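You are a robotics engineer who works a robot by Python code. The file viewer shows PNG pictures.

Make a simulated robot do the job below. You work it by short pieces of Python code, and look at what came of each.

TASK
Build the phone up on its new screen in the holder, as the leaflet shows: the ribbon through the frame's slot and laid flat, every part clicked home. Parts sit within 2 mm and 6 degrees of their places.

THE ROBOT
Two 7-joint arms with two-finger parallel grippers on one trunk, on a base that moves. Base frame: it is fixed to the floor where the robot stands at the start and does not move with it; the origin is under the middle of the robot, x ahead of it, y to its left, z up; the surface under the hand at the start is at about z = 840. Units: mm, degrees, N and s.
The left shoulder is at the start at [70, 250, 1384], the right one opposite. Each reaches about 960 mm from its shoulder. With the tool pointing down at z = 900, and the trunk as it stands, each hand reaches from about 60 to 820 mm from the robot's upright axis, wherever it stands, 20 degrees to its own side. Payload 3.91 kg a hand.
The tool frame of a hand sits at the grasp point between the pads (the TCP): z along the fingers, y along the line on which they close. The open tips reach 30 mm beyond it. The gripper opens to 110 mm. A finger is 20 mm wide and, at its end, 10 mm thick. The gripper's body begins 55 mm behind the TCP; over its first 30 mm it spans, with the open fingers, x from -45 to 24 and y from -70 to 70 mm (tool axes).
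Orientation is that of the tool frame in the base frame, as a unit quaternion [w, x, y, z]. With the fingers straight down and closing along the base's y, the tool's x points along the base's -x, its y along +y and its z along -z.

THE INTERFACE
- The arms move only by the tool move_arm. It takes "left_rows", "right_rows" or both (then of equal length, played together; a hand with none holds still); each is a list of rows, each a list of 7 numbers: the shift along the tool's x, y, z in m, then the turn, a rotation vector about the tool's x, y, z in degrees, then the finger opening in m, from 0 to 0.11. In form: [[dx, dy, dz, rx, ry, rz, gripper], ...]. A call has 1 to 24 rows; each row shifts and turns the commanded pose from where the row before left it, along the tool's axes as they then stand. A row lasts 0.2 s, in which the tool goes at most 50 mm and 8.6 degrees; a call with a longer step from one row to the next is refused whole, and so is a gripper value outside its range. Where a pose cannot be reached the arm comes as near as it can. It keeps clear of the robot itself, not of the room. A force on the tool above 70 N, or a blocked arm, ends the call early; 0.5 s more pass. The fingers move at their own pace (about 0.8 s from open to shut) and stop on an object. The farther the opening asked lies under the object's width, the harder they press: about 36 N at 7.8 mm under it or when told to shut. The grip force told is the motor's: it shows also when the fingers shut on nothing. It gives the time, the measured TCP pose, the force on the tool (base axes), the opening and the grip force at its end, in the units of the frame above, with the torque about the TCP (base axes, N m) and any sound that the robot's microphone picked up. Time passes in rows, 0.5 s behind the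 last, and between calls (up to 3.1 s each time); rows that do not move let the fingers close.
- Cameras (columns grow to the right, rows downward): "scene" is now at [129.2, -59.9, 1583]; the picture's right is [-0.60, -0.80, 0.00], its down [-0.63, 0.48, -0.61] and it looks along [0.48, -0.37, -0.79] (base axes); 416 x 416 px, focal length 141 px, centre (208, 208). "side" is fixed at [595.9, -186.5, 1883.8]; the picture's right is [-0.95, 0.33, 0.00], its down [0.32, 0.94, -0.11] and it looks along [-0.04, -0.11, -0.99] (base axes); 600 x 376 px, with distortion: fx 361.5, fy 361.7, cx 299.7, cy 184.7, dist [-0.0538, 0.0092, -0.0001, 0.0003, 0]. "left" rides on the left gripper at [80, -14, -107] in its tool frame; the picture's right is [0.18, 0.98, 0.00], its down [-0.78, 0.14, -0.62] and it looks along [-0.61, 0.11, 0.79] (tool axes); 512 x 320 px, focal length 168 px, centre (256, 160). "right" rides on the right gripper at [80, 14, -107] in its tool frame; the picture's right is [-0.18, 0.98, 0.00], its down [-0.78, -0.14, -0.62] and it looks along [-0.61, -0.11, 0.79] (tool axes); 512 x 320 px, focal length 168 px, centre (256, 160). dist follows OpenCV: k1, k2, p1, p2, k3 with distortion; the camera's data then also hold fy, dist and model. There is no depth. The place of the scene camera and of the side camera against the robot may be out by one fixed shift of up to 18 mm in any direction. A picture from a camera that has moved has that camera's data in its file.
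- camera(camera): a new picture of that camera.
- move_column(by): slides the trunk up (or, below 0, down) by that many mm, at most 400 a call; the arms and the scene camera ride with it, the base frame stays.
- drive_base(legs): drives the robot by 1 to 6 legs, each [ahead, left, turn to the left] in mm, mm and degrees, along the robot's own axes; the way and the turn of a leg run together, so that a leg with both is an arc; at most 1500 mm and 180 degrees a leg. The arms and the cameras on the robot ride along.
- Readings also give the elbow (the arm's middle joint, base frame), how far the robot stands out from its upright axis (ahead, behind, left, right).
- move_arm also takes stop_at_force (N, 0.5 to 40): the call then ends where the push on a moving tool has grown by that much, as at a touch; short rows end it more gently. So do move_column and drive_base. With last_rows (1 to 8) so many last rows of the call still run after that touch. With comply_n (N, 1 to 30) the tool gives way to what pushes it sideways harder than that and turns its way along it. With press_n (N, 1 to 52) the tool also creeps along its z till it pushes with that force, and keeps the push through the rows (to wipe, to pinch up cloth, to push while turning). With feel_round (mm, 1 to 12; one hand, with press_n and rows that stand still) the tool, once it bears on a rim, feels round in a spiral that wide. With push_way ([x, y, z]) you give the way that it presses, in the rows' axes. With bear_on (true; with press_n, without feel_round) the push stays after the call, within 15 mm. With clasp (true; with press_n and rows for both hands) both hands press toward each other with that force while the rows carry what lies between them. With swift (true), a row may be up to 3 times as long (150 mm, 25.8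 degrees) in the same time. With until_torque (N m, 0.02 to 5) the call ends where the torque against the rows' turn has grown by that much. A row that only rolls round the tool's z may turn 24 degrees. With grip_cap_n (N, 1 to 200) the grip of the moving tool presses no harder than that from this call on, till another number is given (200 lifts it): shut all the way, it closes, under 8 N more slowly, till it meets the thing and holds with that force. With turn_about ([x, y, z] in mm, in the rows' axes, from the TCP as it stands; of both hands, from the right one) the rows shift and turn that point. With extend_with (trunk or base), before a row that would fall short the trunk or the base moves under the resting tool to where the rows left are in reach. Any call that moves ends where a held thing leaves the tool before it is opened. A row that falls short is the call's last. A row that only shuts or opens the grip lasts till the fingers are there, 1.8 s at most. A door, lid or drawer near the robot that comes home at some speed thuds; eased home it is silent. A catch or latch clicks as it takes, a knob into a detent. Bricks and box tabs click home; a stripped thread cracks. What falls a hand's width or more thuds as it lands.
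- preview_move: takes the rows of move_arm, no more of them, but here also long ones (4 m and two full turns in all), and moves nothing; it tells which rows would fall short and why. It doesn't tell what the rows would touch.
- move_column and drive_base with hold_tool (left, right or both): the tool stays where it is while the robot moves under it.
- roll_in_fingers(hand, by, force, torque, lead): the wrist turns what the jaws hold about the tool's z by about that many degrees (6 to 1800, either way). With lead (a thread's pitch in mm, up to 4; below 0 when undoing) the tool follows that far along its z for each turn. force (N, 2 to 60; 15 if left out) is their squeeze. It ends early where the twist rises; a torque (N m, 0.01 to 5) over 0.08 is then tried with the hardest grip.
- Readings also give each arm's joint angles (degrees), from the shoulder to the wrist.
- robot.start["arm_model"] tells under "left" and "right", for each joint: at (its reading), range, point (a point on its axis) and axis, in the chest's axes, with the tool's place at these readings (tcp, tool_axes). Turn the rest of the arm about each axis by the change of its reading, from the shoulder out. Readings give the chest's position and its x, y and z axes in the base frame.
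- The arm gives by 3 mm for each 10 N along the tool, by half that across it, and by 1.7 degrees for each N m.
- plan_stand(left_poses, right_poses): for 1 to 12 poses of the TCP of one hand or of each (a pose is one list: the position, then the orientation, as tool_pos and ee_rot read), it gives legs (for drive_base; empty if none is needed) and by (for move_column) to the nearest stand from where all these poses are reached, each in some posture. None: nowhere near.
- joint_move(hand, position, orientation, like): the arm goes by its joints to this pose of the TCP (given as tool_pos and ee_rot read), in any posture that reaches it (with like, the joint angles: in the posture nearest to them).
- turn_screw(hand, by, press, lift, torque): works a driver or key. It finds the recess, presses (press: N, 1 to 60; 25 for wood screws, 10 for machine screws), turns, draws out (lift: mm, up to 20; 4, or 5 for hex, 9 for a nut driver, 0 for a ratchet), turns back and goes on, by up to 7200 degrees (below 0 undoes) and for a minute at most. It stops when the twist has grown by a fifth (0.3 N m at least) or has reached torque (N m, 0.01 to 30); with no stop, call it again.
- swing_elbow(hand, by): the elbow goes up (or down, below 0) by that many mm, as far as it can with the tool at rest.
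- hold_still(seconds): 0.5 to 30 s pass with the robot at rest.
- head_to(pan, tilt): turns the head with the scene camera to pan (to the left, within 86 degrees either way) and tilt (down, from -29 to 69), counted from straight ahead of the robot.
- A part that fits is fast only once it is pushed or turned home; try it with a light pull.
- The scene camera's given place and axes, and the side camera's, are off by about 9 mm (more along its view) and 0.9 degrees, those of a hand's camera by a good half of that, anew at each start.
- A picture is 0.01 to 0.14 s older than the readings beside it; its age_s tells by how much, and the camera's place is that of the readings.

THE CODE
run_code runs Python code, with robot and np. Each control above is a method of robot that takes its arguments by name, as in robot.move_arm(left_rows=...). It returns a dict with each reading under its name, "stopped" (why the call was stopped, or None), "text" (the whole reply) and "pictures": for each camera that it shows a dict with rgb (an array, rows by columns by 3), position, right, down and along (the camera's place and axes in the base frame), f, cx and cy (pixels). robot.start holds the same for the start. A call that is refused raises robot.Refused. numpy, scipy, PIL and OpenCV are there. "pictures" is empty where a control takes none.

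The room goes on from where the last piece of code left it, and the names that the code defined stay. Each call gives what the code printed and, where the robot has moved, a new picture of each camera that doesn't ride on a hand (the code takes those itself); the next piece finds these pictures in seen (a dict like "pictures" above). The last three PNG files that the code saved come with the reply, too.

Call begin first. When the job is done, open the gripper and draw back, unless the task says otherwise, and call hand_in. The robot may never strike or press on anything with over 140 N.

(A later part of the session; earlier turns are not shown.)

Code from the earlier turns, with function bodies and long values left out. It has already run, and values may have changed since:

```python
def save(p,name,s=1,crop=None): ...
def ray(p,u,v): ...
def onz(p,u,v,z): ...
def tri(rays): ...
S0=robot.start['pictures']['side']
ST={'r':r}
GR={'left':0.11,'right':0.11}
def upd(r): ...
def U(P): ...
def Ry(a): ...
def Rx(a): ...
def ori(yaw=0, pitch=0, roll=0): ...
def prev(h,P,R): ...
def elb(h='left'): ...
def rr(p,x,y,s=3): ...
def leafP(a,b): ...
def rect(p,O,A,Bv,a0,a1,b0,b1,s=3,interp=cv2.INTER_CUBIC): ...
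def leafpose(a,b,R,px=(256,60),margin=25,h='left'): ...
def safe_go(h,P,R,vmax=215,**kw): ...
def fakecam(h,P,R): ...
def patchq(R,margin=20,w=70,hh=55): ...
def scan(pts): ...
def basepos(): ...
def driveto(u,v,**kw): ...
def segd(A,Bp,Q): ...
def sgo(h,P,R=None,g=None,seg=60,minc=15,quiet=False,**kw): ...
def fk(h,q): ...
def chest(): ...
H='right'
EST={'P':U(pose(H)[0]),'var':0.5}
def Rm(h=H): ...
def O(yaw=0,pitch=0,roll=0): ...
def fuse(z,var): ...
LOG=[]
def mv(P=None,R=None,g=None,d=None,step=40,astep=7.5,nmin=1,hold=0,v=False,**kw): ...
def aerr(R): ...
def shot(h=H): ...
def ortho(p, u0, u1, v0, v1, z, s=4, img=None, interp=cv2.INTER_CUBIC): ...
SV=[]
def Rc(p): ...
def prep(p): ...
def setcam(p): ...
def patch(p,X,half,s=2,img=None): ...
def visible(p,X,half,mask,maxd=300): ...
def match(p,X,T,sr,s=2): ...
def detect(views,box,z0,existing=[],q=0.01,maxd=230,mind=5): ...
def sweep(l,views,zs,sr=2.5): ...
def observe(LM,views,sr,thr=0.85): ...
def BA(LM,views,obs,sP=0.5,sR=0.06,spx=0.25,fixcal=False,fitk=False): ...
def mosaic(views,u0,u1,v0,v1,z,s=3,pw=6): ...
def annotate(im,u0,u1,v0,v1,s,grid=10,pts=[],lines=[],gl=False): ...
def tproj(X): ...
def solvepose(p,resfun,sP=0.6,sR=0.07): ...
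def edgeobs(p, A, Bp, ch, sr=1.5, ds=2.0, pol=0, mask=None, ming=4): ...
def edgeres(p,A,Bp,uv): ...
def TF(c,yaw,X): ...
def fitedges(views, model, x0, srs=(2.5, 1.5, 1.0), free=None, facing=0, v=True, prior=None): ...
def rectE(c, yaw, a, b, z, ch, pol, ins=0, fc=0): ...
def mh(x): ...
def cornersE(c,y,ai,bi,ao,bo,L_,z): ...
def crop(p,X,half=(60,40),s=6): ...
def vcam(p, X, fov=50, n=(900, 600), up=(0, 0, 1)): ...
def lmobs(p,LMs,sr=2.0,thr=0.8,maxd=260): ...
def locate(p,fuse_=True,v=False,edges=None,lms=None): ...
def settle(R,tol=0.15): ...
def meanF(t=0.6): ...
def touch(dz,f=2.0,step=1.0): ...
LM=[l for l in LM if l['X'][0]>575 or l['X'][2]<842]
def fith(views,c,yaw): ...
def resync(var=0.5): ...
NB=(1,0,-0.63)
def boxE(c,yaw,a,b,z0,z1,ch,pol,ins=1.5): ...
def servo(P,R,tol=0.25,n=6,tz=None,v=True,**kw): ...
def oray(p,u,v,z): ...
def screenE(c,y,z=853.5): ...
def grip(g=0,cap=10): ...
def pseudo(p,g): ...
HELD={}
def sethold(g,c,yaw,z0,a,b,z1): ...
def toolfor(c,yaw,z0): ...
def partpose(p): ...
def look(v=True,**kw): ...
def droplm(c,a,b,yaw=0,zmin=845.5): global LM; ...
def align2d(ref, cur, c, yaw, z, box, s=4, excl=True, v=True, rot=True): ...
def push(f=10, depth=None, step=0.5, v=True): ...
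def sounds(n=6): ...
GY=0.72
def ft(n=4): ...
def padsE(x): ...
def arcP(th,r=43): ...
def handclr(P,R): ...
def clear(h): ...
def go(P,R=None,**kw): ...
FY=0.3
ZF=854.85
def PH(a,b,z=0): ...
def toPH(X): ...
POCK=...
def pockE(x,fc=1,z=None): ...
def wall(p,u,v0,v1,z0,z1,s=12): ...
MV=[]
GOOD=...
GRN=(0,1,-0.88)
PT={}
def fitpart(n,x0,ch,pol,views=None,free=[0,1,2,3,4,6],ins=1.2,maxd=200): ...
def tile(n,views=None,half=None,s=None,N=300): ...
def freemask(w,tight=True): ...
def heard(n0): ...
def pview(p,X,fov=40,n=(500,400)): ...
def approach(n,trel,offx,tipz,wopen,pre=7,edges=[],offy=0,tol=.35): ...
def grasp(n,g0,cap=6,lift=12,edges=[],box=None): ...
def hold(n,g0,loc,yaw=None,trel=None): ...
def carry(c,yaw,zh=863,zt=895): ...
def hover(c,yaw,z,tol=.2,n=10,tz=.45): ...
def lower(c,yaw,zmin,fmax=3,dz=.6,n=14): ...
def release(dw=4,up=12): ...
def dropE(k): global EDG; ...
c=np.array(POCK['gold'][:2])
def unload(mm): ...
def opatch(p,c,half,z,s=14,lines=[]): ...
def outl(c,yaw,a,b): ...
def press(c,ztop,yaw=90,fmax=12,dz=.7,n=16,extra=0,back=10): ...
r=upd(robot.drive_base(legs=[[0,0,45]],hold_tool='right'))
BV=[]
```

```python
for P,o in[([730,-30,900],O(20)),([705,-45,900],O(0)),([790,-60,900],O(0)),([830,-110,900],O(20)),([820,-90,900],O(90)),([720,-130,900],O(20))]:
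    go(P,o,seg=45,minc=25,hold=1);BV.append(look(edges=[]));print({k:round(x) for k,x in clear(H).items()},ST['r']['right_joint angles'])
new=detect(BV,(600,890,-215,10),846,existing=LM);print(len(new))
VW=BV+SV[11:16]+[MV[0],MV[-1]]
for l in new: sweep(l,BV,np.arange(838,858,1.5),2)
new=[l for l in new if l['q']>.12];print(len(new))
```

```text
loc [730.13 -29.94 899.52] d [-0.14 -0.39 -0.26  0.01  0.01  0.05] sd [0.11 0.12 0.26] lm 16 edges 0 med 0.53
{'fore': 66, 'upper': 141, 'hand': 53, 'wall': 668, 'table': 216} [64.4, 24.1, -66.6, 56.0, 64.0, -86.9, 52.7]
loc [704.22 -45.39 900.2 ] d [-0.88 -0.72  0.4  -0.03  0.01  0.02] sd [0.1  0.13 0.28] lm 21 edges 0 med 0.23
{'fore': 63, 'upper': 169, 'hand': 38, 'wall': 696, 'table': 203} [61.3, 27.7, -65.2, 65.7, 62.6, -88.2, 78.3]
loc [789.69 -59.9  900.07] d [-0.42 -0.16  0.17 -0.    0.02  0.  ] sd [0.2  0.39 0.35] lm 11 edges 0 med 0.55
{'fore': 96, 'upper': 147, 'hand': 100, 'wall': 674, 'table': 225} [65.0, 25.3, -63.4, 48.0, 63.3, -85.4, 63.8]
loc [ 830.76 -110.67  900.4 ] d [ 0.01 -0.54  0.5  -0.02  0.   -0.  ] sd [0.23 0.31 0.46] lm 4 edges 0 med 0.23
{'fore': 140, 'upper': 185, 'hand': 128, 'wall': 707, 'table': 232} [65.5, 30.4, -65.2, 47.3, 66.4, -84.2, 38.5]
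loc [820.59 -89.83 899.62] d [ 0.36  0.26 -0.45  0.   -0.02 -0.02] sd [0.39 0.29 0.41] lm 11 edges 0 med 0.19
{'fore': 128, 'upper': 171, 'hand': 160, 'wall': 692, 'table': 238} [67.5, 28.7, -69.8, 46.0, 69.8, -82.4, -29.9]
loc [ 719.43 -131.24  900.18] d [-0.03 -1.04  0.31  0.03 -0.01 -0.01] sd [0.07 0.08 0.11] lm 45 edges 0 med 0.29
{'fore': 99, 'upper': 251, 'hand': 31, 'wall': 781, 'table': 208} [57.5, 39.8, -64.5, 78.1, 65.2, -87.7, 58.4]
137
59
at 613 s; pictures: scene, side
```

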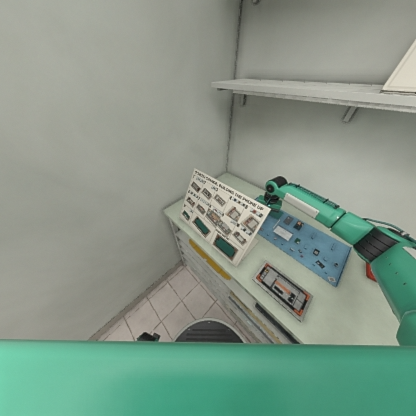

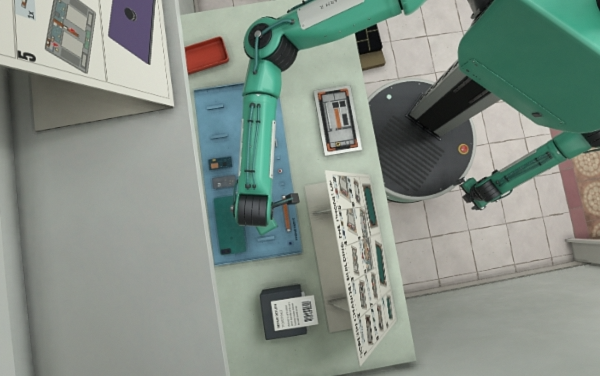

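```python
def refine(new,views,iters=2,nmin=3):
    global LM
    for it in range(iters):
        for l in new:
            X=onz(l['ref'],*l['uv'],l['X'][2]);T=patch(l['ref'],X,5);rays=[ray(l['ref'],*l['uv'])]
            for p in views:
                if p is l['ref'] or not visible(p,X,6,freemask(p['w']),250): continue
                Y,s=match(p,X,T,1.5)
                if Y is not None and s>.85: rays.append(oray(p,*Y))
            l['n']=len(rays);l['e']=9
            if len(rays)>=nmin:
                Xn,e=tri(rays);D=np.array([d for o,d in rays])
                if np.linalg.eigvalsh(len(D)*np.eye(3)-D.T@D).min()>0.08: l['X']=Xn;l['e']=np.mean(e)
            l.pop('T',None)
        ok=[l for l in new if l['e']<.25 and 839<l['X'][2]<862]
        for p in views: locate(p,False,edges=[],lms=LM+ok)
    LM=LM+ok;print('added',len(ok))
refine(new,BV)
VW=BV+SV[11:16]+[MV[0],MV[-1]]
fitpart('blue',[657.05,-34.8,-.55,8.2,8.2,851.4,854.5],(0,-1,.88),1,views=BV+SV[13:16],maxd=230,free=[0,1,3,4,6])
fitpart('flex',PT['flex']['x'],NB,1,views=VW,maxd=230,free=[0,1,2,3,4,5,6])
fitpart('back',PT['back']['x'],GRN,1,views=VW,ins=8,maxd=260)
save(np.hstack([tile('blue',BV+SV[13:16],N=400),pview(BV[3],[657,-34.5,853],30),pview(BV[4],[657,-34.5,853],30)]),'a.png')
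bx=(635,870,-260,-15)
annotate(mosaic(VW,*bx,852.5,5,pw=8),*bx,5,20,pts=[(l['X'],'%.1f'%(l['X'][2]-800)) for l in LM],lines=sum([outl(PT[n]['x'][:2],*PT[n]['x'][2:5]) for n in('flex','back')],[])).save('b.png')
```

```text
added 35
blue 9 fit [657.09 -35.05  -0.55   8.42   8.53 851.4  853.61] med px 0.152 n [18, 8, 6, 6, 3, 3, 18, 18]
flex 15 fit [ 656.19 -119.25   -0.52   10.07  102.79  851.43  852.08] med px 0.051 n [352, 27, 255, 9, 223, 6, 252, 12]
back 9 fit [ 818.95 -108.99   -0.52   73.81  163.    851.4   853.02] med px 0.063 n [71, 0, 64, 0, 0, 0, 449, 0]
at 613 s; pictures: a.png, b.png
```

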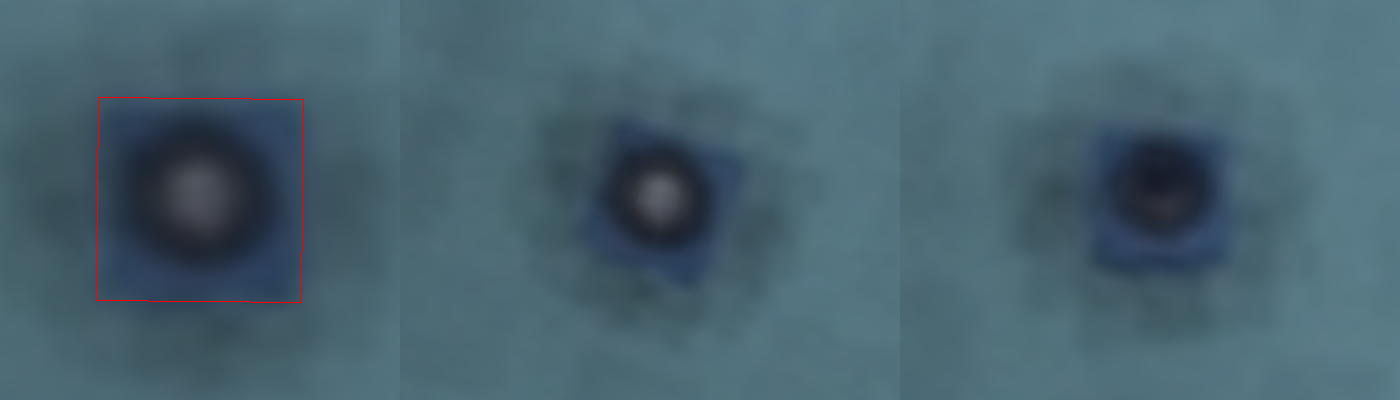

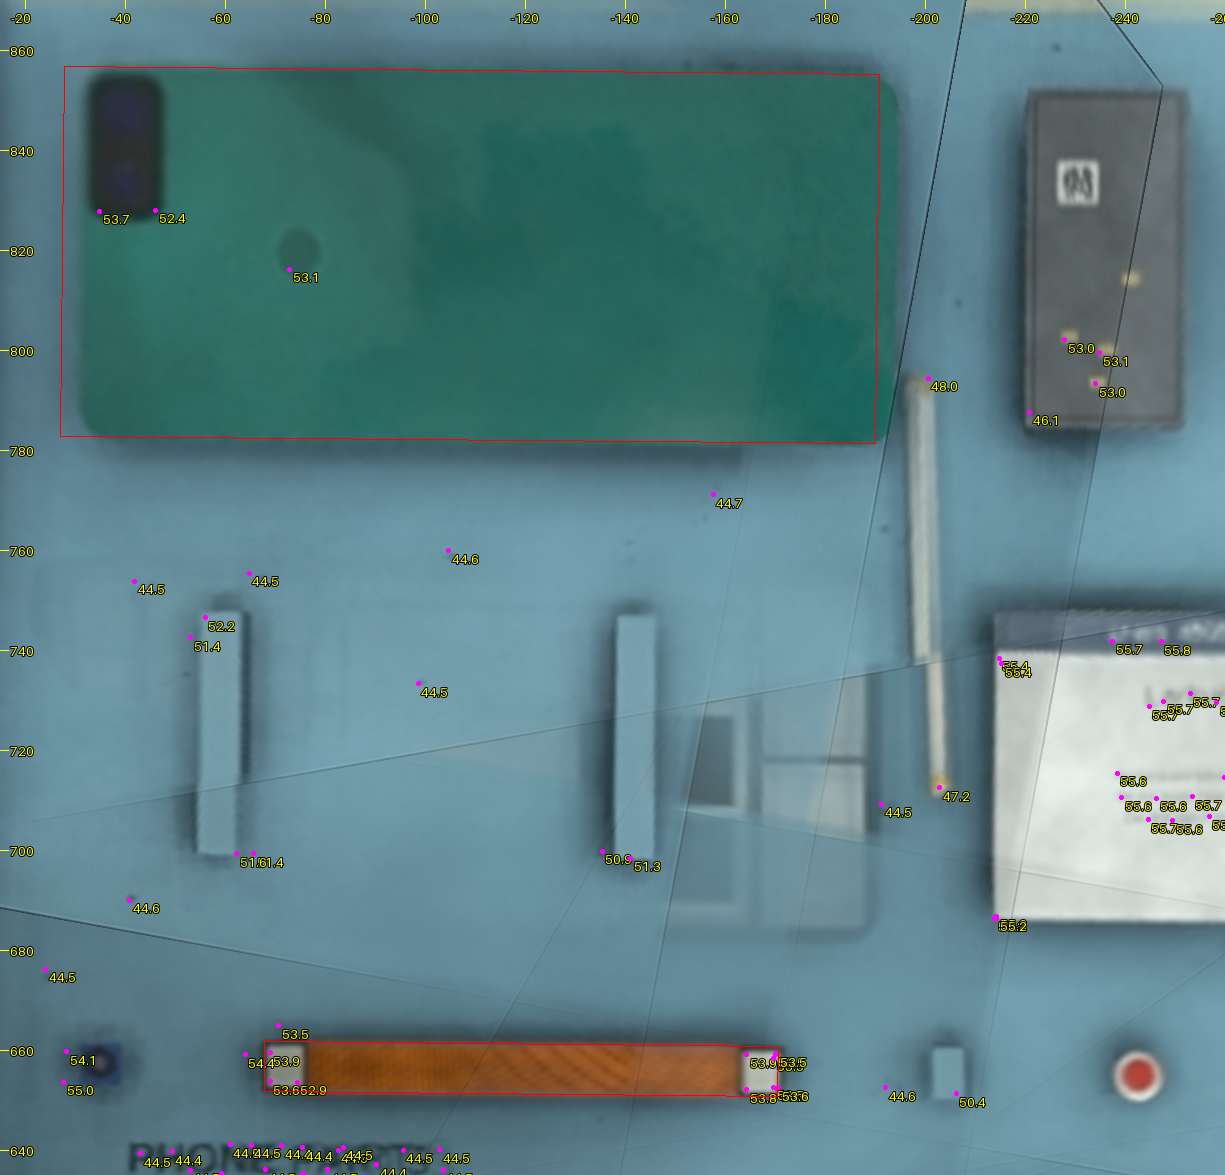

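```python
PT['blue']['x'][:]=[657.1,-35.0,-.55,8.1,8.1,851.4,854.1]
print(handclr(np.array([657.8,-39.5,882.3]),O(90)),handclr(np.array([657.8,-39.5,897]),O(90)))
go([715,-50,905],O(90),seg=45,minc=25)
EB=[]
G0=approach('blue',90,-4.5,852.3,18);print(clear(H))
G1,p,loc,loc0=grasp('blue',G0,6)
```

```text
23.50000000000002 23.551774609394915
servo n 1 err [ 0.23  0.04 -0.05] ang [-0.18  0.15  0.02] sd [0.07 0.07 0.15]
{'fore': np.float64(40.01145734286682), 'upper': np.float64(168.6878129778491), 'hand': np.float64(24.102409974682317), 'wall': np.float64(694.7556341370382), 'table': np.float64(211.29999999999995)}
P [657.99 -39.52 882.23] F [ 0.88 -0.35 -0.1 ] w 7.0 gf 25.7
P [657.84 -39.59 894.34] F [ 0.17  0.74 -0.5 ] w 7.0 gf 26.2
drift at grip [-0.   -0.18  0.09]
align shift [0.67 0.73 0.01] rms 2.3 n 7
in hand by picture [-5.27  0.25 30.84] by grip pose [-4.81  0.81 30.92] yaw -0.54
at 626 s; pictures: scene, side, a.png
```

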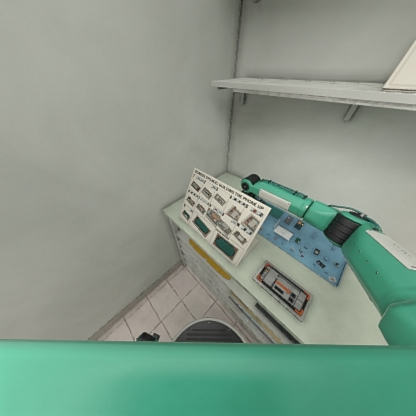

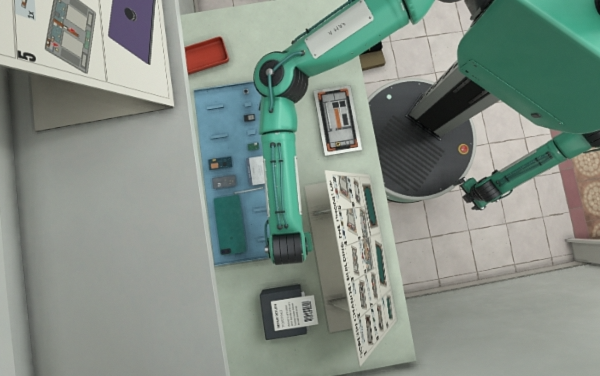

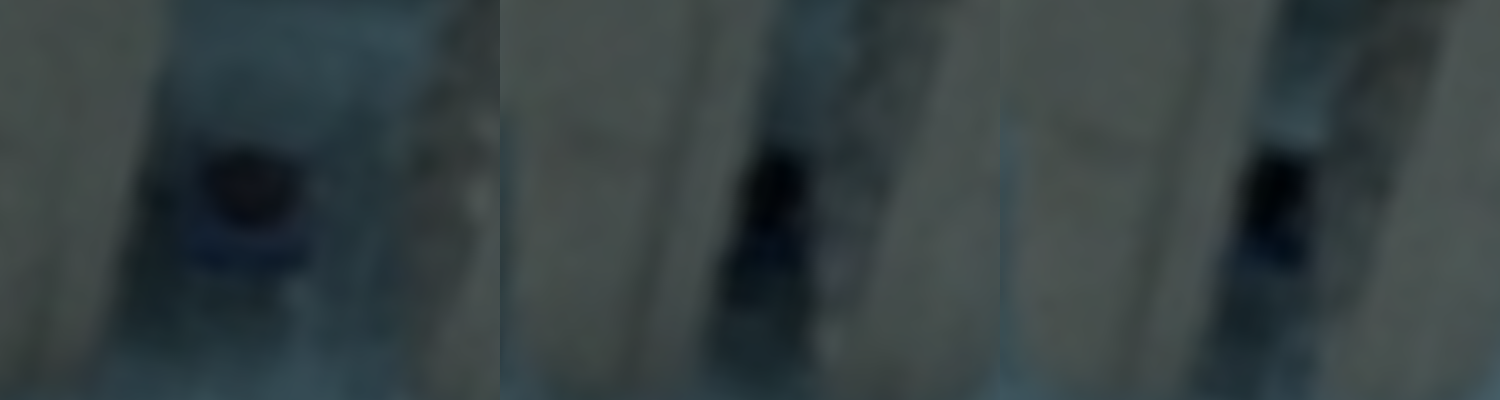

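```python
hold('blue',G0,np.array([-4.65,0.7,30.9]),trel=90)
go([710,-45,925],seg=40,step=15);go([710,-200,925],seg=60,step=25)
c=np.array(POCK['blue'][:2]);p=carry(c,FY);print(ST['r']['right_joint angles'],clear(H));p=hover(c,FY,858.0)
p=lower(c,FY,854.9,fmax=1.5)
save(pview(p,[*c,857],45,(900,700)),'a.png')
```

```text
servo n 4 err [-0.57 -0.05 -0.01] ang [-0.17 -0.12  0.13] sd [0.06 0.06 0.1 ]
[45.1, 58.2, -77.4, 133.3, 55.4, -87.0, 28.2] {'fore': np.float64(83.23858096868926), 'upper': np.float64(352.4205581389855), 'hand': np.float64(59.8332976727484), 'wall': np.float64(918.9485050639444), 'table': np.float64(214.79999999999995)}
servo n 8 err [-0.07 -0.11 -0.34] ang [-0.17 -0.12  0.13] sd [0.06 0.06 0.1 ]
part [ 448.47 -294.37  857.65] [-0.16 -0.14  0.43]
  [  0.09  -0.33 857.59] F [0.26 0.25 0.16]
  [ -0.39  -0.1  856.81] F [ 0.06  0.38 -0.06]
  [ -0.23  -0.39 856.34] F [0.19 0.06 1.04]
  [  0.42  -0.21 856.31] F [-0.43 -0.31  2.38]
at 653 s; pictures: scene, side, a.png
```

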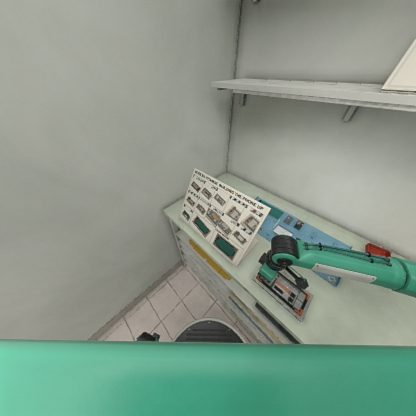

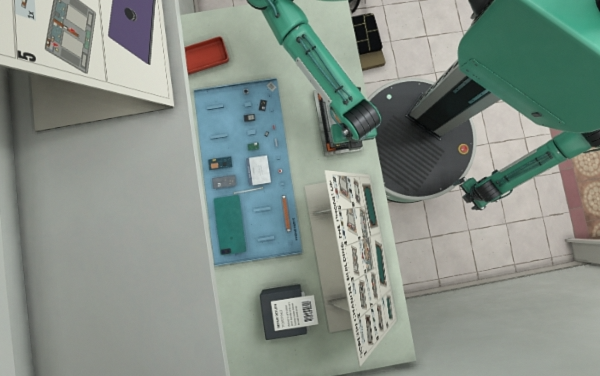

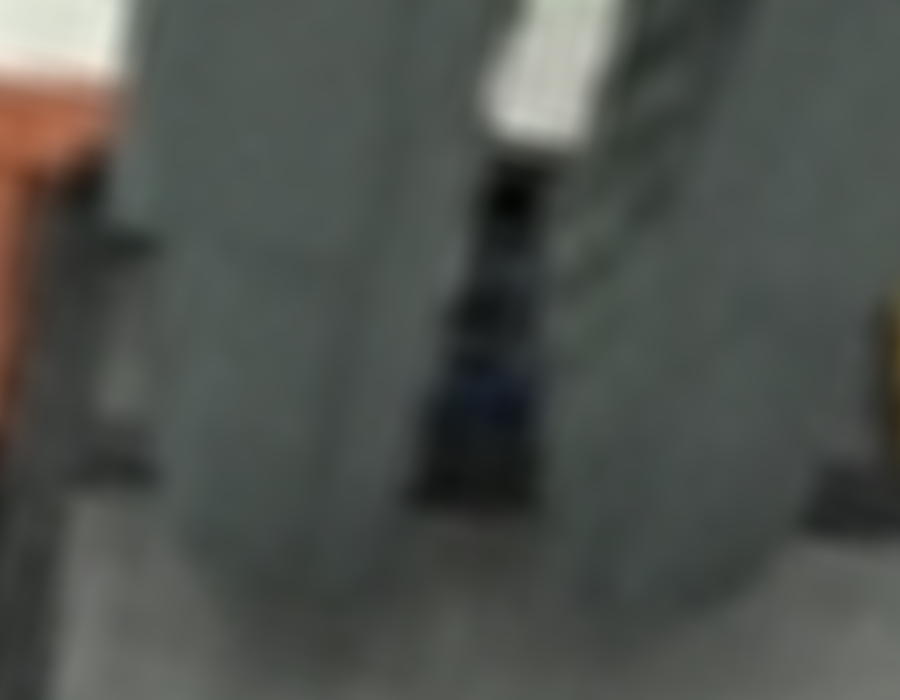

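```python
p=unload(0.8);print(partpose(p))
p0=release();mv(g=40,hold=1);p=look()
save(np.hstack([opatch(a,c,20,857.8,15,outl(c,FY,8,8)) for a in(p0,p)]),'a.png')
dropE('blue')
```

```text
(array([ 448.57, -294.22,  856.45]), array([-0.15, -0.19,  0.45]))
loc [ 449.41 -298.84  899.61] d [-0.13 -0.12  0.07  0.03 -0.03  0.03] sd [0.08 0.07 0.1 ] lm 2 edges 22 med 0.25
at 657 s; pictures: scene, side, a.png
```

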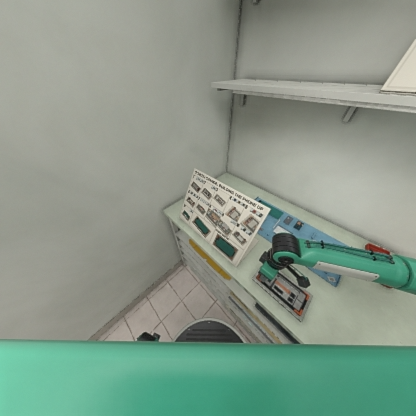

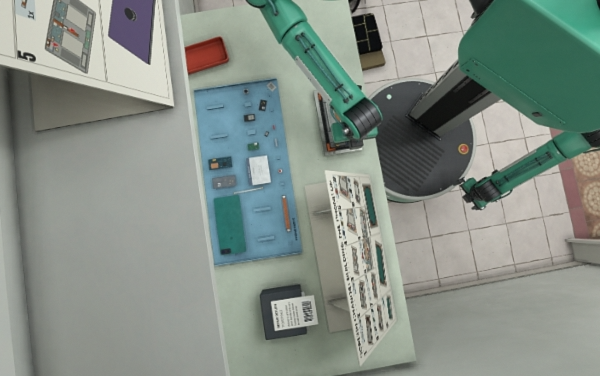

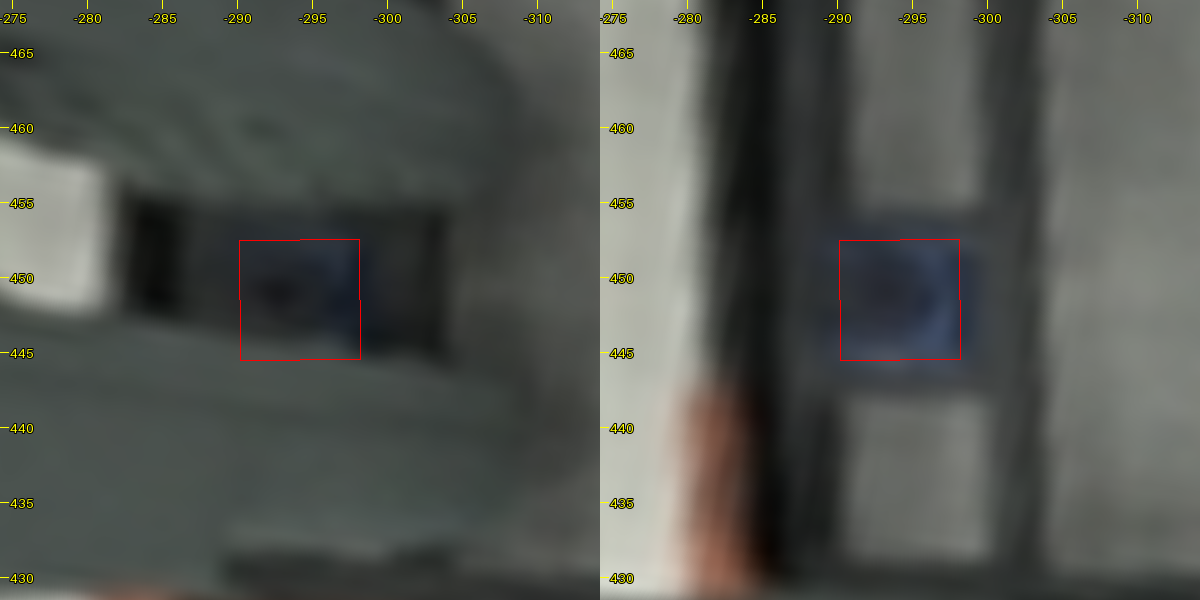

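```python
p=press(c+[0,-4.5],859.8)
```

```text
tip z 860.10 dxy [ 0.1  -0.01] F [0.08 0.18 0.02] []
  tip z 859.77 dxy [ 0.05 -0.26] F [-0.17 -0.09  0.51] []
  tip z 859.31 dxy [ 0.13 -0.49] F [-0.05  0.2   1.49] []
  tip z 859.58 dxy [ 0.02 -0.34] F [ 0.56 -0.29  3.69] ['heard: snap']
heard ['heard: snap']
at 667 s; pictures: scene, side
```

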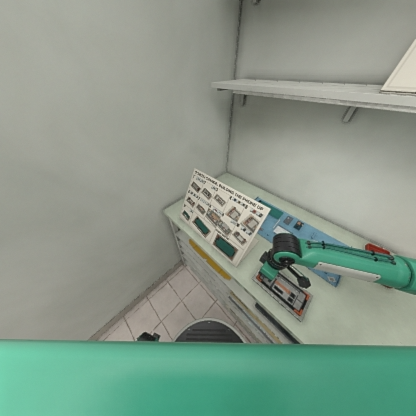

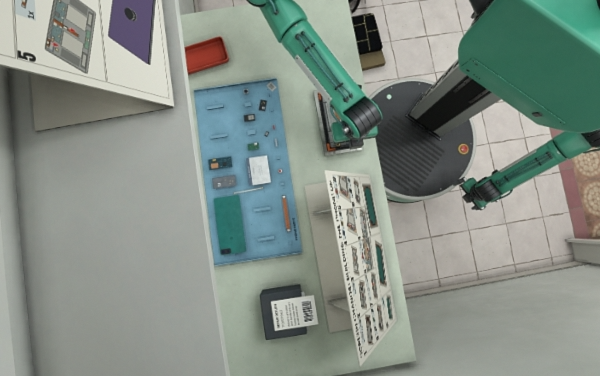

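```python
go([520,-340,930],O(90));go([700,-470,915],O(90),g=24)
V=[]
for P,o in[([720,-410,900],O(90)),([700,-480,897],O(30)),([720,-492,900],O(90))]:
    go(P,o,hold=1);V.append(look(edges=[]))
fitpart('silver',[719.24,-492.62,-.55,13,13,851.4,855.1],NB,1,views=GOOD+V,free=[0,1,3,4])
G0=approach('silver',90,0,853.8,22);print(clear(H))
G1,p,loc,loc0=grasp('silver',G0,6)
save(np.hstack([tile('silver',GOOD+V,N=400),pview(V[1],[719.2,-492.6,853],30),pview(V[2],[719.2,-492.6,853],30)]),'b.png')
```

```text
loc [ 719.27 -410.81  901.6 ] d [-0.71 -0.65  1.02 -0.    0.05 -0.03] sd [0.09 0.09 0.19] lm 41 edges 0 med 0.58
loc [ 700.25 -479.64  897.55] d [ 0.51  0.22  0.04 -0.02 -0.01  0.01] sd [0.08 0.08 0.18] lm 43 edges 0 med 0.42
loc [ 720.58 -490.96  899.83] d [0.2  0.62 0.51 0.01 0.01 0.02] sd [0.12 0.19 0.3 ] lm 26 edges 0 med 0.5
silver 7 fit [ 719.41 -492.62   -0.55   12.99   12.92  851.4   855.1 ] med px 0.223 n [25, 15, 5, 24, 0, 17, 21, 6]
servo n 0 err [0.18 0.15 0.24] ang [-0.1   0.24  0.09] sd [0.13 0.22 0.32]
{'fore': np.float64(304.9122866357562), 'upper': np.float64(407.3369431844792), 'hand': np.float64(279.3239991208321), 'wall': np.float64(1068.6359533669552), 'table': np.float64(349.79999999999995)}
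P [ 720.23 -492.52  884.07] F [ 0.92 -0.03  1.1 ] w 12.6 gf 4.4
P [ 719.86 -492.04  896.77] F [0.46 0.8  0.8 ] w 12.6 gf 5.1
drift at grip [-0.47  0.42  0.69]
align shift [0.58 0.1  0.01] rms 9.5 n 366
in hand by picture [ 0.    0.17 32.64] by grip pose [ 0.46  0.47 33.33] yaw -0.54
at 685 s; pictures: scene, side, a.png, b.png
```

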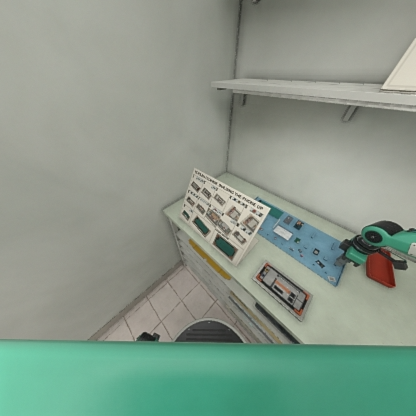

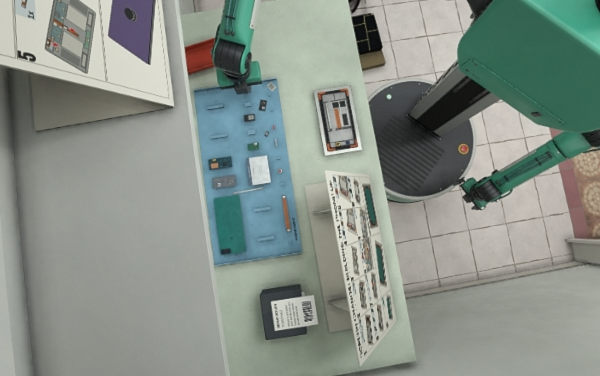

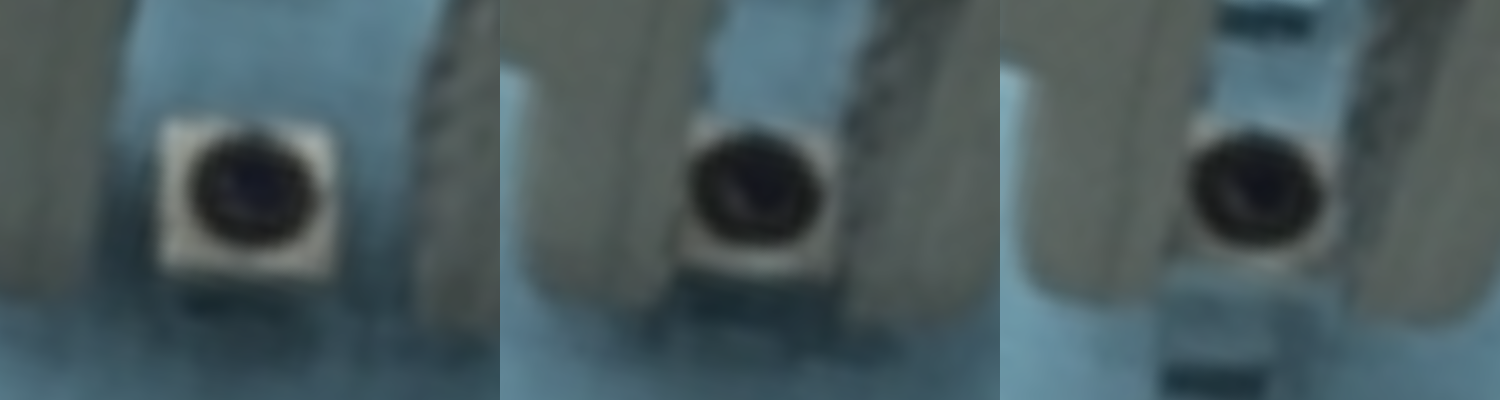

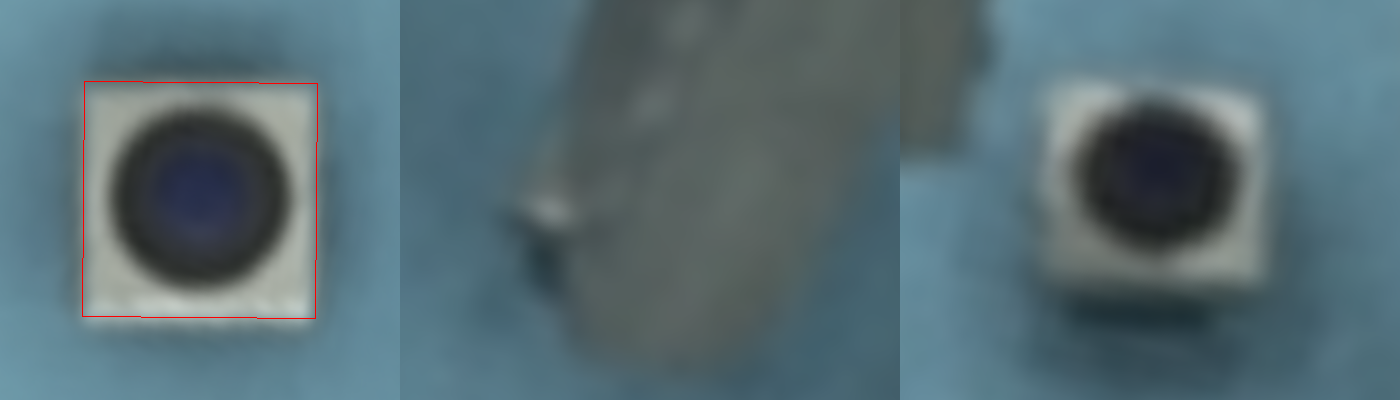

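```python
hold('silver',G0,np.array([0.0,0.25,32.7]),trel=90)
c=np.array(POCK['silver'][:2]);p=carry(c,FY,zh=862);print(ST['r']['right_joint angles'],clear(H));p=hover(c,FY,859.2,tol=.25)
p=lower(c,FY,854.9,fmax=1.0,dz=.5)
save(pview(p,[*c,858],45,(900,700)),'a.png')
```

```text
servo n 0 err [ 0.39 -0.14  0.02] ang [-0.24 -0.29  0.06] sd [0.07 0.11 0.12]
[46.5, 60.7, -75.1, 128.5, 59.4, -84.6, 21.3] {'fore': np.float64(63.987668727640184), 'upper': np.float64(359.9925390792461), 'hand': np.float64(55.21649658329689), 'wall': np.float64(933.7147352998592), 'table': np.float64(228.0)}
servo n 4 err [ 0.02  0.14 -0.02] ang [-0.2   0.12  0.06] sd [0.07 0.1  0.11]
part [ 491.68 -293.89  859.19] [-0.16  0.05  0.49]
  [ -0.12   0.02 859.11] F [ 0.   -0.11  0.15]
  [ -0.2    0.17 858.83] F [ 0.54 -0.25  2.01]
at 697 s; pictures: scene, side, a.png
```

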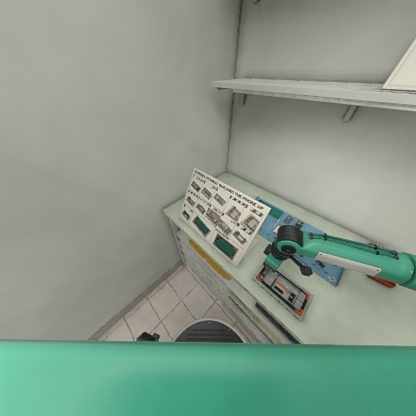

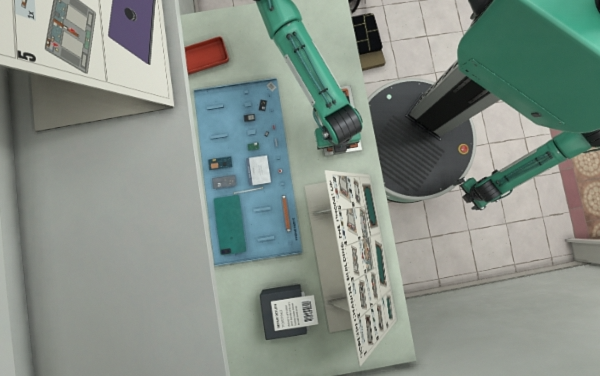

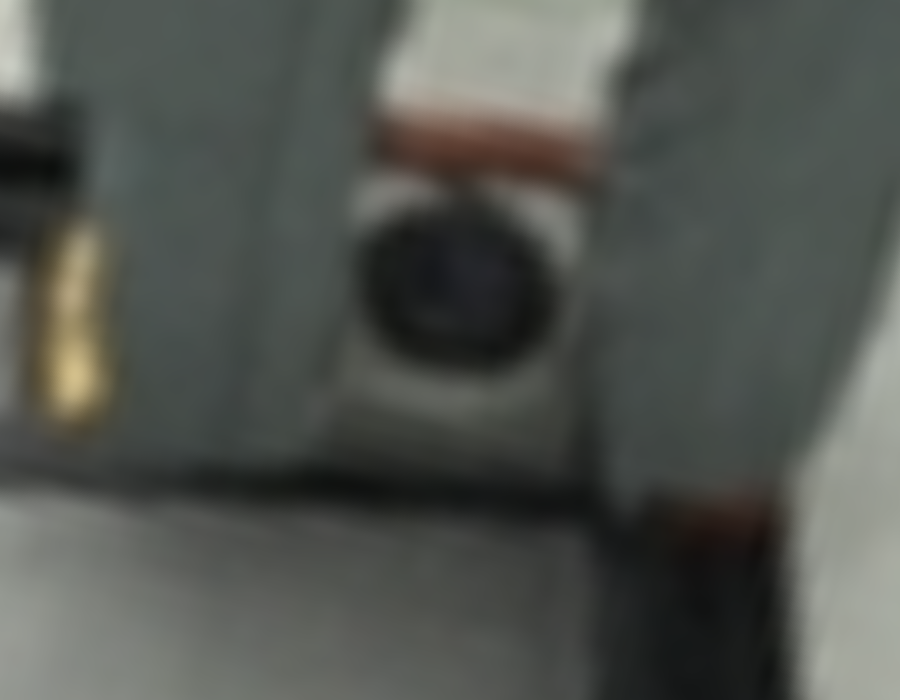

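```python
p=unload(0.5);print(partpose(p),partpose(p)[0][:2]-c)
if abs(partpose(p)[0][:2]-c).max()<.35:
    n0=len(LOG);p0=release();mv(g=40,hold=1);p=look();print(heard(n0))
    save(np.hstack([opatch(a,c,20,858.5,15,outl(c,FY,13,13)) for a in(p0,p)]),'a.png')
    dropE('silver')
```

```text
(array([ 491.63, -294.  ,  858.98]), array([-0.19,  0.03,  0.48])) [-0.06 -0.07]
loc [ 492.13 -293.71  902.93] d [-0.15  0.16 -0.52  0.03 -0.05  0.1 ] sd [0.08 0.11 0.13] lm 1 edges 18 med 0.4
[]
at 701 s; pictures: scene, side, a.png
```

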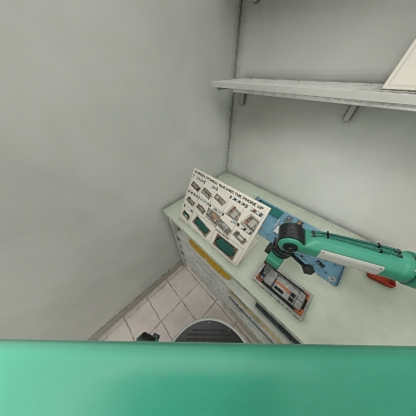

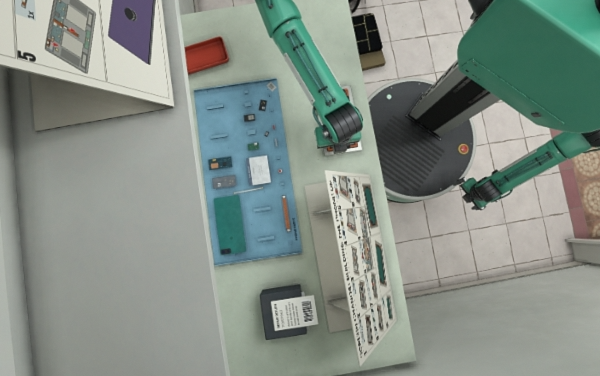

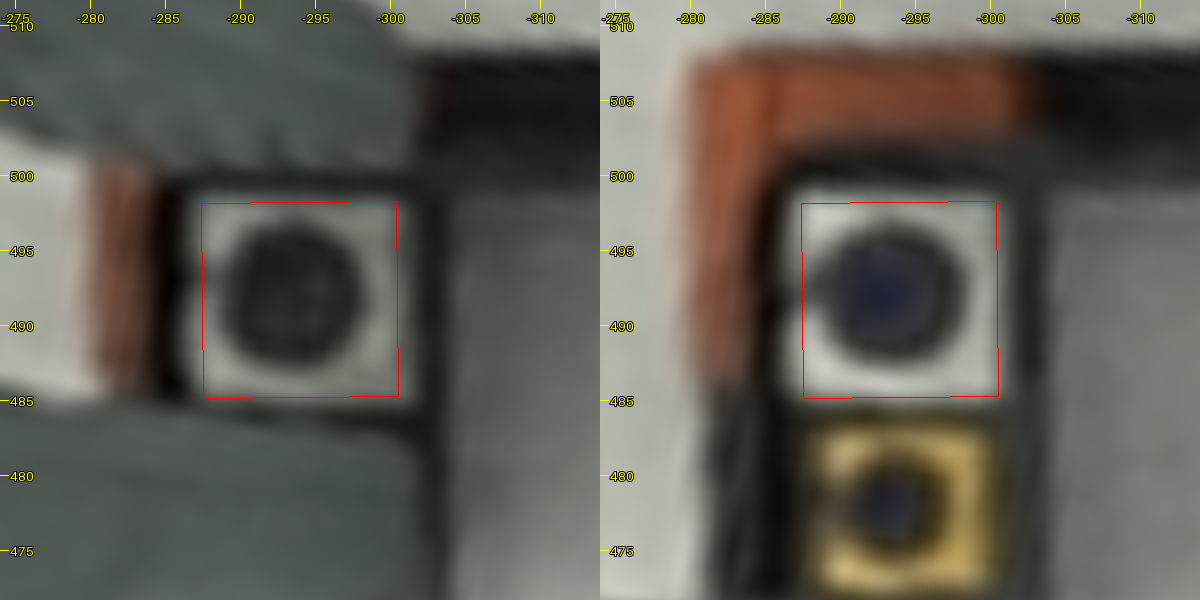

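```python
GY0=0.3
def press(c,ztop,yaw=90,fmax=12,dz=.7,n=16,extra=0,back=10,R=None):
    R=O(FY+yaw);P=np.array([c[0],c[1],max(ztop,861.5)+30+2.5])-R@[0,GY0,0]
    if abs(aerr(R)).max()>5 or np.linalg.norm((P-EST['P'])[:2])>8: go([P[0],P[1],max(EST['P'][2],900)],R,g=0)
    mv(P,R,g=0,step=5,hold=2);p=servo(P,R,.45,4,tz=1,v=False)
    n0=len(LOG)
    mv([P[0],P[1],ztop+30+1.0],step=1,stop_at_force=4);z0=None;tot=0;k=0
    for i in range(n):
        r=upd(robot.move_arm(right_rows=[[0,0,dz/1000,0,0,0,0]]+[[0]*7]*3));LOG.append(r['text']);F=U(r['right_mean force']);p=look(False);tot+=dz
        print('  tip z %.2f'%(p['Pt'][2]-30),'dxy',(p['Pt']-P)[:2],'F',F,heard(len(LOG)-1))
        if heard(n0): k+=1
        if k>extra or F[2]>fmax: break
    r=upd(robot.move_arm(right_rows=[[0,0,-(F[2]*.35+1)/1000,0,0,0,0],[0,0,-back/1000,0,0,0,0],[0]*7]));LOG.append(r['text']);resync();p=look(False)
    print('heard',heard(n0));return p
p=press(c+[-2.7,-6],860.4)
```

```text
tip z 860.97 dxy [ 0.07 -0.65] F [ 0.23 -0.13  2.37] ['heard: snap']
heard ['heard: snap']
at 707 s; pictures: scene, side
```

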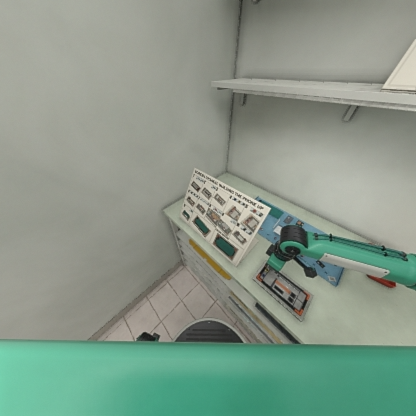

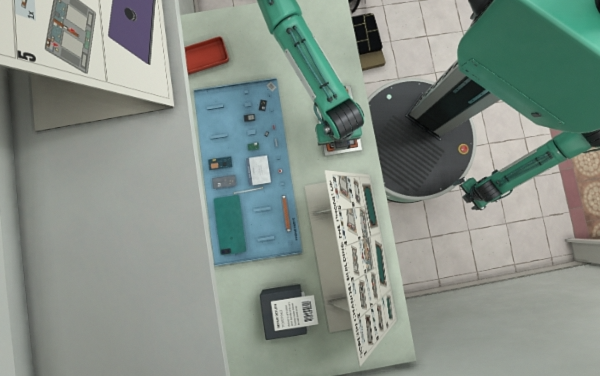

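```python
def blob(p,X,ch,half,thr=.5,s=6):
    im=ortho(p,X[0]-half,X[0]+half,X[1]-half,X[1]+half,X[2],s).astype(float)@np.array(ch)
    lo,hi=np.percentile(im,[30,99]);w=np.clip((im-lo)/(hi-lo)-thr+.15,0,.3)
    ii,jj=np.indices(w.shape);return np.array([X[0]+half-((w*ii).sum()/w.sum()+.5)/s,X[1]+half-((w*jj).sum()/w.sum()+.5)/s,X[2]])
X=np.array([654.7,-242.3,854.7])
vs=[p for p in GOOD+BV if visible(p,X,7,freemask(p['w']),210)]
X,e=tri([oray(p,*blob(p,X,(1,-.7,-.3),7)) for p in vs]);print(X,np.round(e,2))
PT['motor']=dict(x=np.array([X[0],X[1],-.5,10,10,851.4,X[2]]),ch=NB,pol=1)
go([520,-320,930],O(90));go([655,-300,915],O(90),g=20,seg=70)
G0=approach('motor',90,0,X[2]-1.4,19);print(clear(H))
G1,p,loc,loc0=grasp('motor',G0,6)
```

```text
[ 654.84 -242.53  855.23] [0.07 0.07 0.09 0.01 0.05 0.08 0.04 0.17 0.06 0.14]
servo n 7 err [-0.17 -0.18 -0.24] ang [ 0.16  0.01 -0.03] sd [0.09 0.08 0.16]
{'fore': np.float64(76.81246072383345), 'upper': np.float64(340.21163487504344), 'hand': np.float64(52.05317909245842), 'wall': np.float64(898.0777931890893), 'table': np.float64(234.79999999999995)}
P [ 655.34 -242.74  883.63] F [-0.13  0.69 -0.4 ] w 8.8 gf 11.2
P [ 655.12 -242.52  895.85] F [ 0.5  -0.52 -0.1 ] w 8.8 gf 11.7
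drift at grip [-0.22  0.24  0.17]
align shift [0.28 0.05 0.01] rms 10.8 n 123
in hand by picture [-0.13  0.31 32.2 ] by grip pose [ 0.14  0.27 32.37] yaw -0.49
at 723 s; pictures: scene, side, a.png
```

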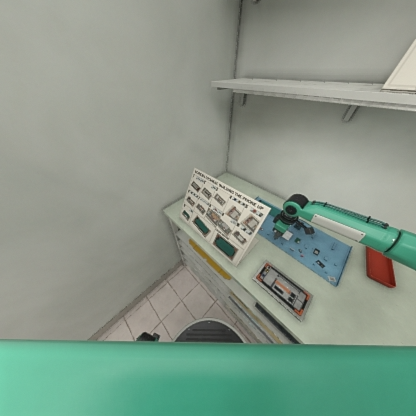

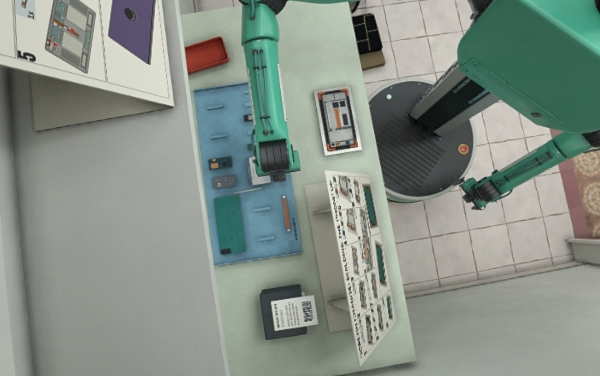

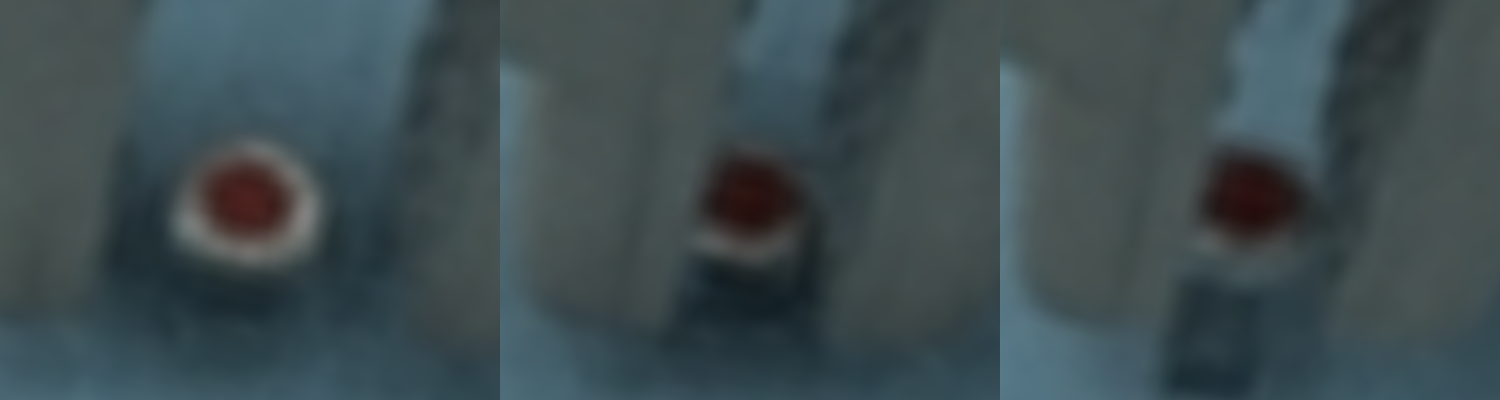

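```python
def dropin(n,c,ztips,yaw=None,tol=.22,half=20,zs=None,key=None):
    yaw=FY if yaw is None else yaw
    dz=(HELD['Pg'][2]-30)-HELD['c'][2];x=PT[n]['x']
    for k in range(3):
        p=hover(c,yaw,ztips-dz,tol=tol,n=8,tz=.4);cc_,rv=partpose(p)
        if abs(cc_[:2]-c).max()<tol+.08: break
    else: raise Exception('not centred')
    n0=len(LOG);p0=release();mv(g=max(40,GR[H]*1000+10),hold=1);p=look();print(heard(n0))
    save(np.hstack([opatch(a,c,half,zs or ZF+x[6]-x[5],300/half,outl(c,yaw,x[3],x[4])) for a in(p0,p)]),'b.png')
    if key: dropE(key)
    return p
hold('motor',G0,np.array([-0.05,0.3,32.25]),trel=90)
c=np.array(POCK['motor'][:2]);p=carry(c,FY,zh=862.5)
p=dropin('motor',c,861.9,key='motor')
```

```text
servo n 4 err [ 0.23 -0.15 -0.35] ang [-0.15 -0.25 -0.35] sd [0.07 0.07 0.12]
servo n 8 err [ 0.31  0.38 -0.44] ang [-0.01  0.09  0.06] sd [0.07 0.07 0.11]
part [ 436.67 -293.82  859.21] [0.   0.07 0.32]
servo n 8 err [0.42 0.23 0.12] ang [-0.01  0.09  0.06] sd [0.07 0.07 0.11]
part [ 436.79 -293.98  859.77] [-0.    0.06  0.3 ]
servo n 3 err [-0.13  0.01  0.02] ang [-0.01  0.09  0.06] sd [0.07 0.07 0.11]
part [ 436.27 -294.16  859.67] [0.06 0.01 0.33]
loc [ 437.16 -294.98  903.83] d [ 0.08 -0.57  0.4   0.02  0.02 -0.02] sd [0.08 0.08 0.12] lm 2 edges 17 med 0.11
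[]
at 748 s; pictures: scene, side, b.png
```

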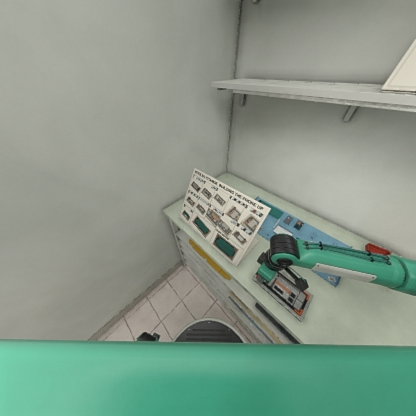

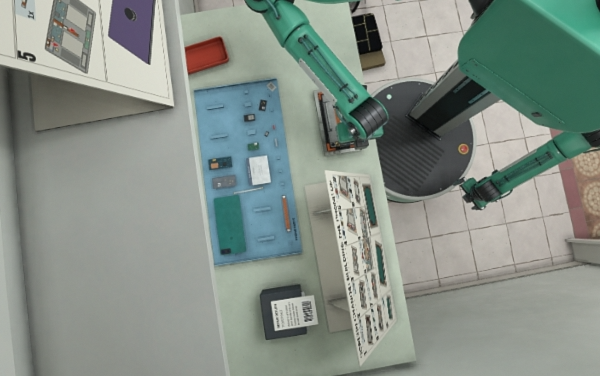

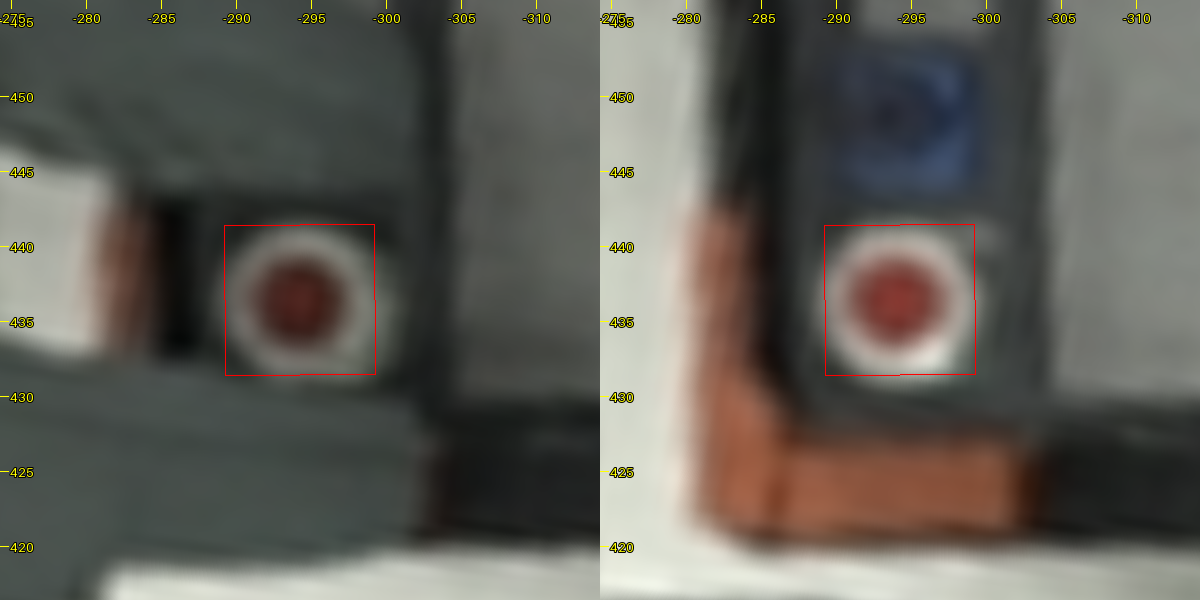

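```python
def press(c,ztop,yaw=90,fmax=12,dz=.7,n=16,extra=0,back=10,w=0,side=0,tol=.45):
    R=O(FY+yaw);P=np.array([c[0],c[1],max(ztop,861.5)+30+2.5])-R@[0,GY0+side*(w/2+5),0]
    if abs(aerr(R)).max()>5 or np.linalg.norm((P-EST['P'])[:2])>8: go([P[0],P[1],max(EST['P'][2],900)],R,g=w)
    mv(P,R,g=w,step=5,hold=2);p=servo(P,R,tol,4,tz=1,v=False)
    n0=len(LOG);g=w/1000
    r=mv([P[0],P[1],ztop+30+1.0],step=1,stop_at_force=4);k=0
    for i in range(n):
        r=upd(robot.move_arm(right_rows=[[0,0,dz/1000,0,0,0,g]]+[[0]*6+[g]]*3));LOG.append(r['text']);F=U(r['right_mean force']);p=look(False)
        print('  tip z %.2f'%(p['Pt'][2]-30),'dxy',(p['Pt']-P)[:2],'F',F,heard(len(LOG)-1))
        if heard(n0): k+=1
        if k>extra or F[2]>fmax: break
    r=upd(robot.move_arm(right_rows=[[0,0,-(F[2]*.35+1)/1000,0,0,0,g],[0,0,-back/1000,0,0,0,g],[0]*6+[g]]));LOG.append(r['text']);resync();p=look(False)
    print('heard',heard(n0));return p
p=press(c+[0,-5.3],858.8,w=30,side=-1)
```

```text
tip z 859.11 dxy [-0.27  0.8 ] F [ 0.05 -0.33  0.31] []
  tip z 858.93 dxy [-0.3   0.46] F [1.42 0.62 1.77] ['heard: snap']
heard ['heard: snap']
at 755 s; pictures: scene, side
```

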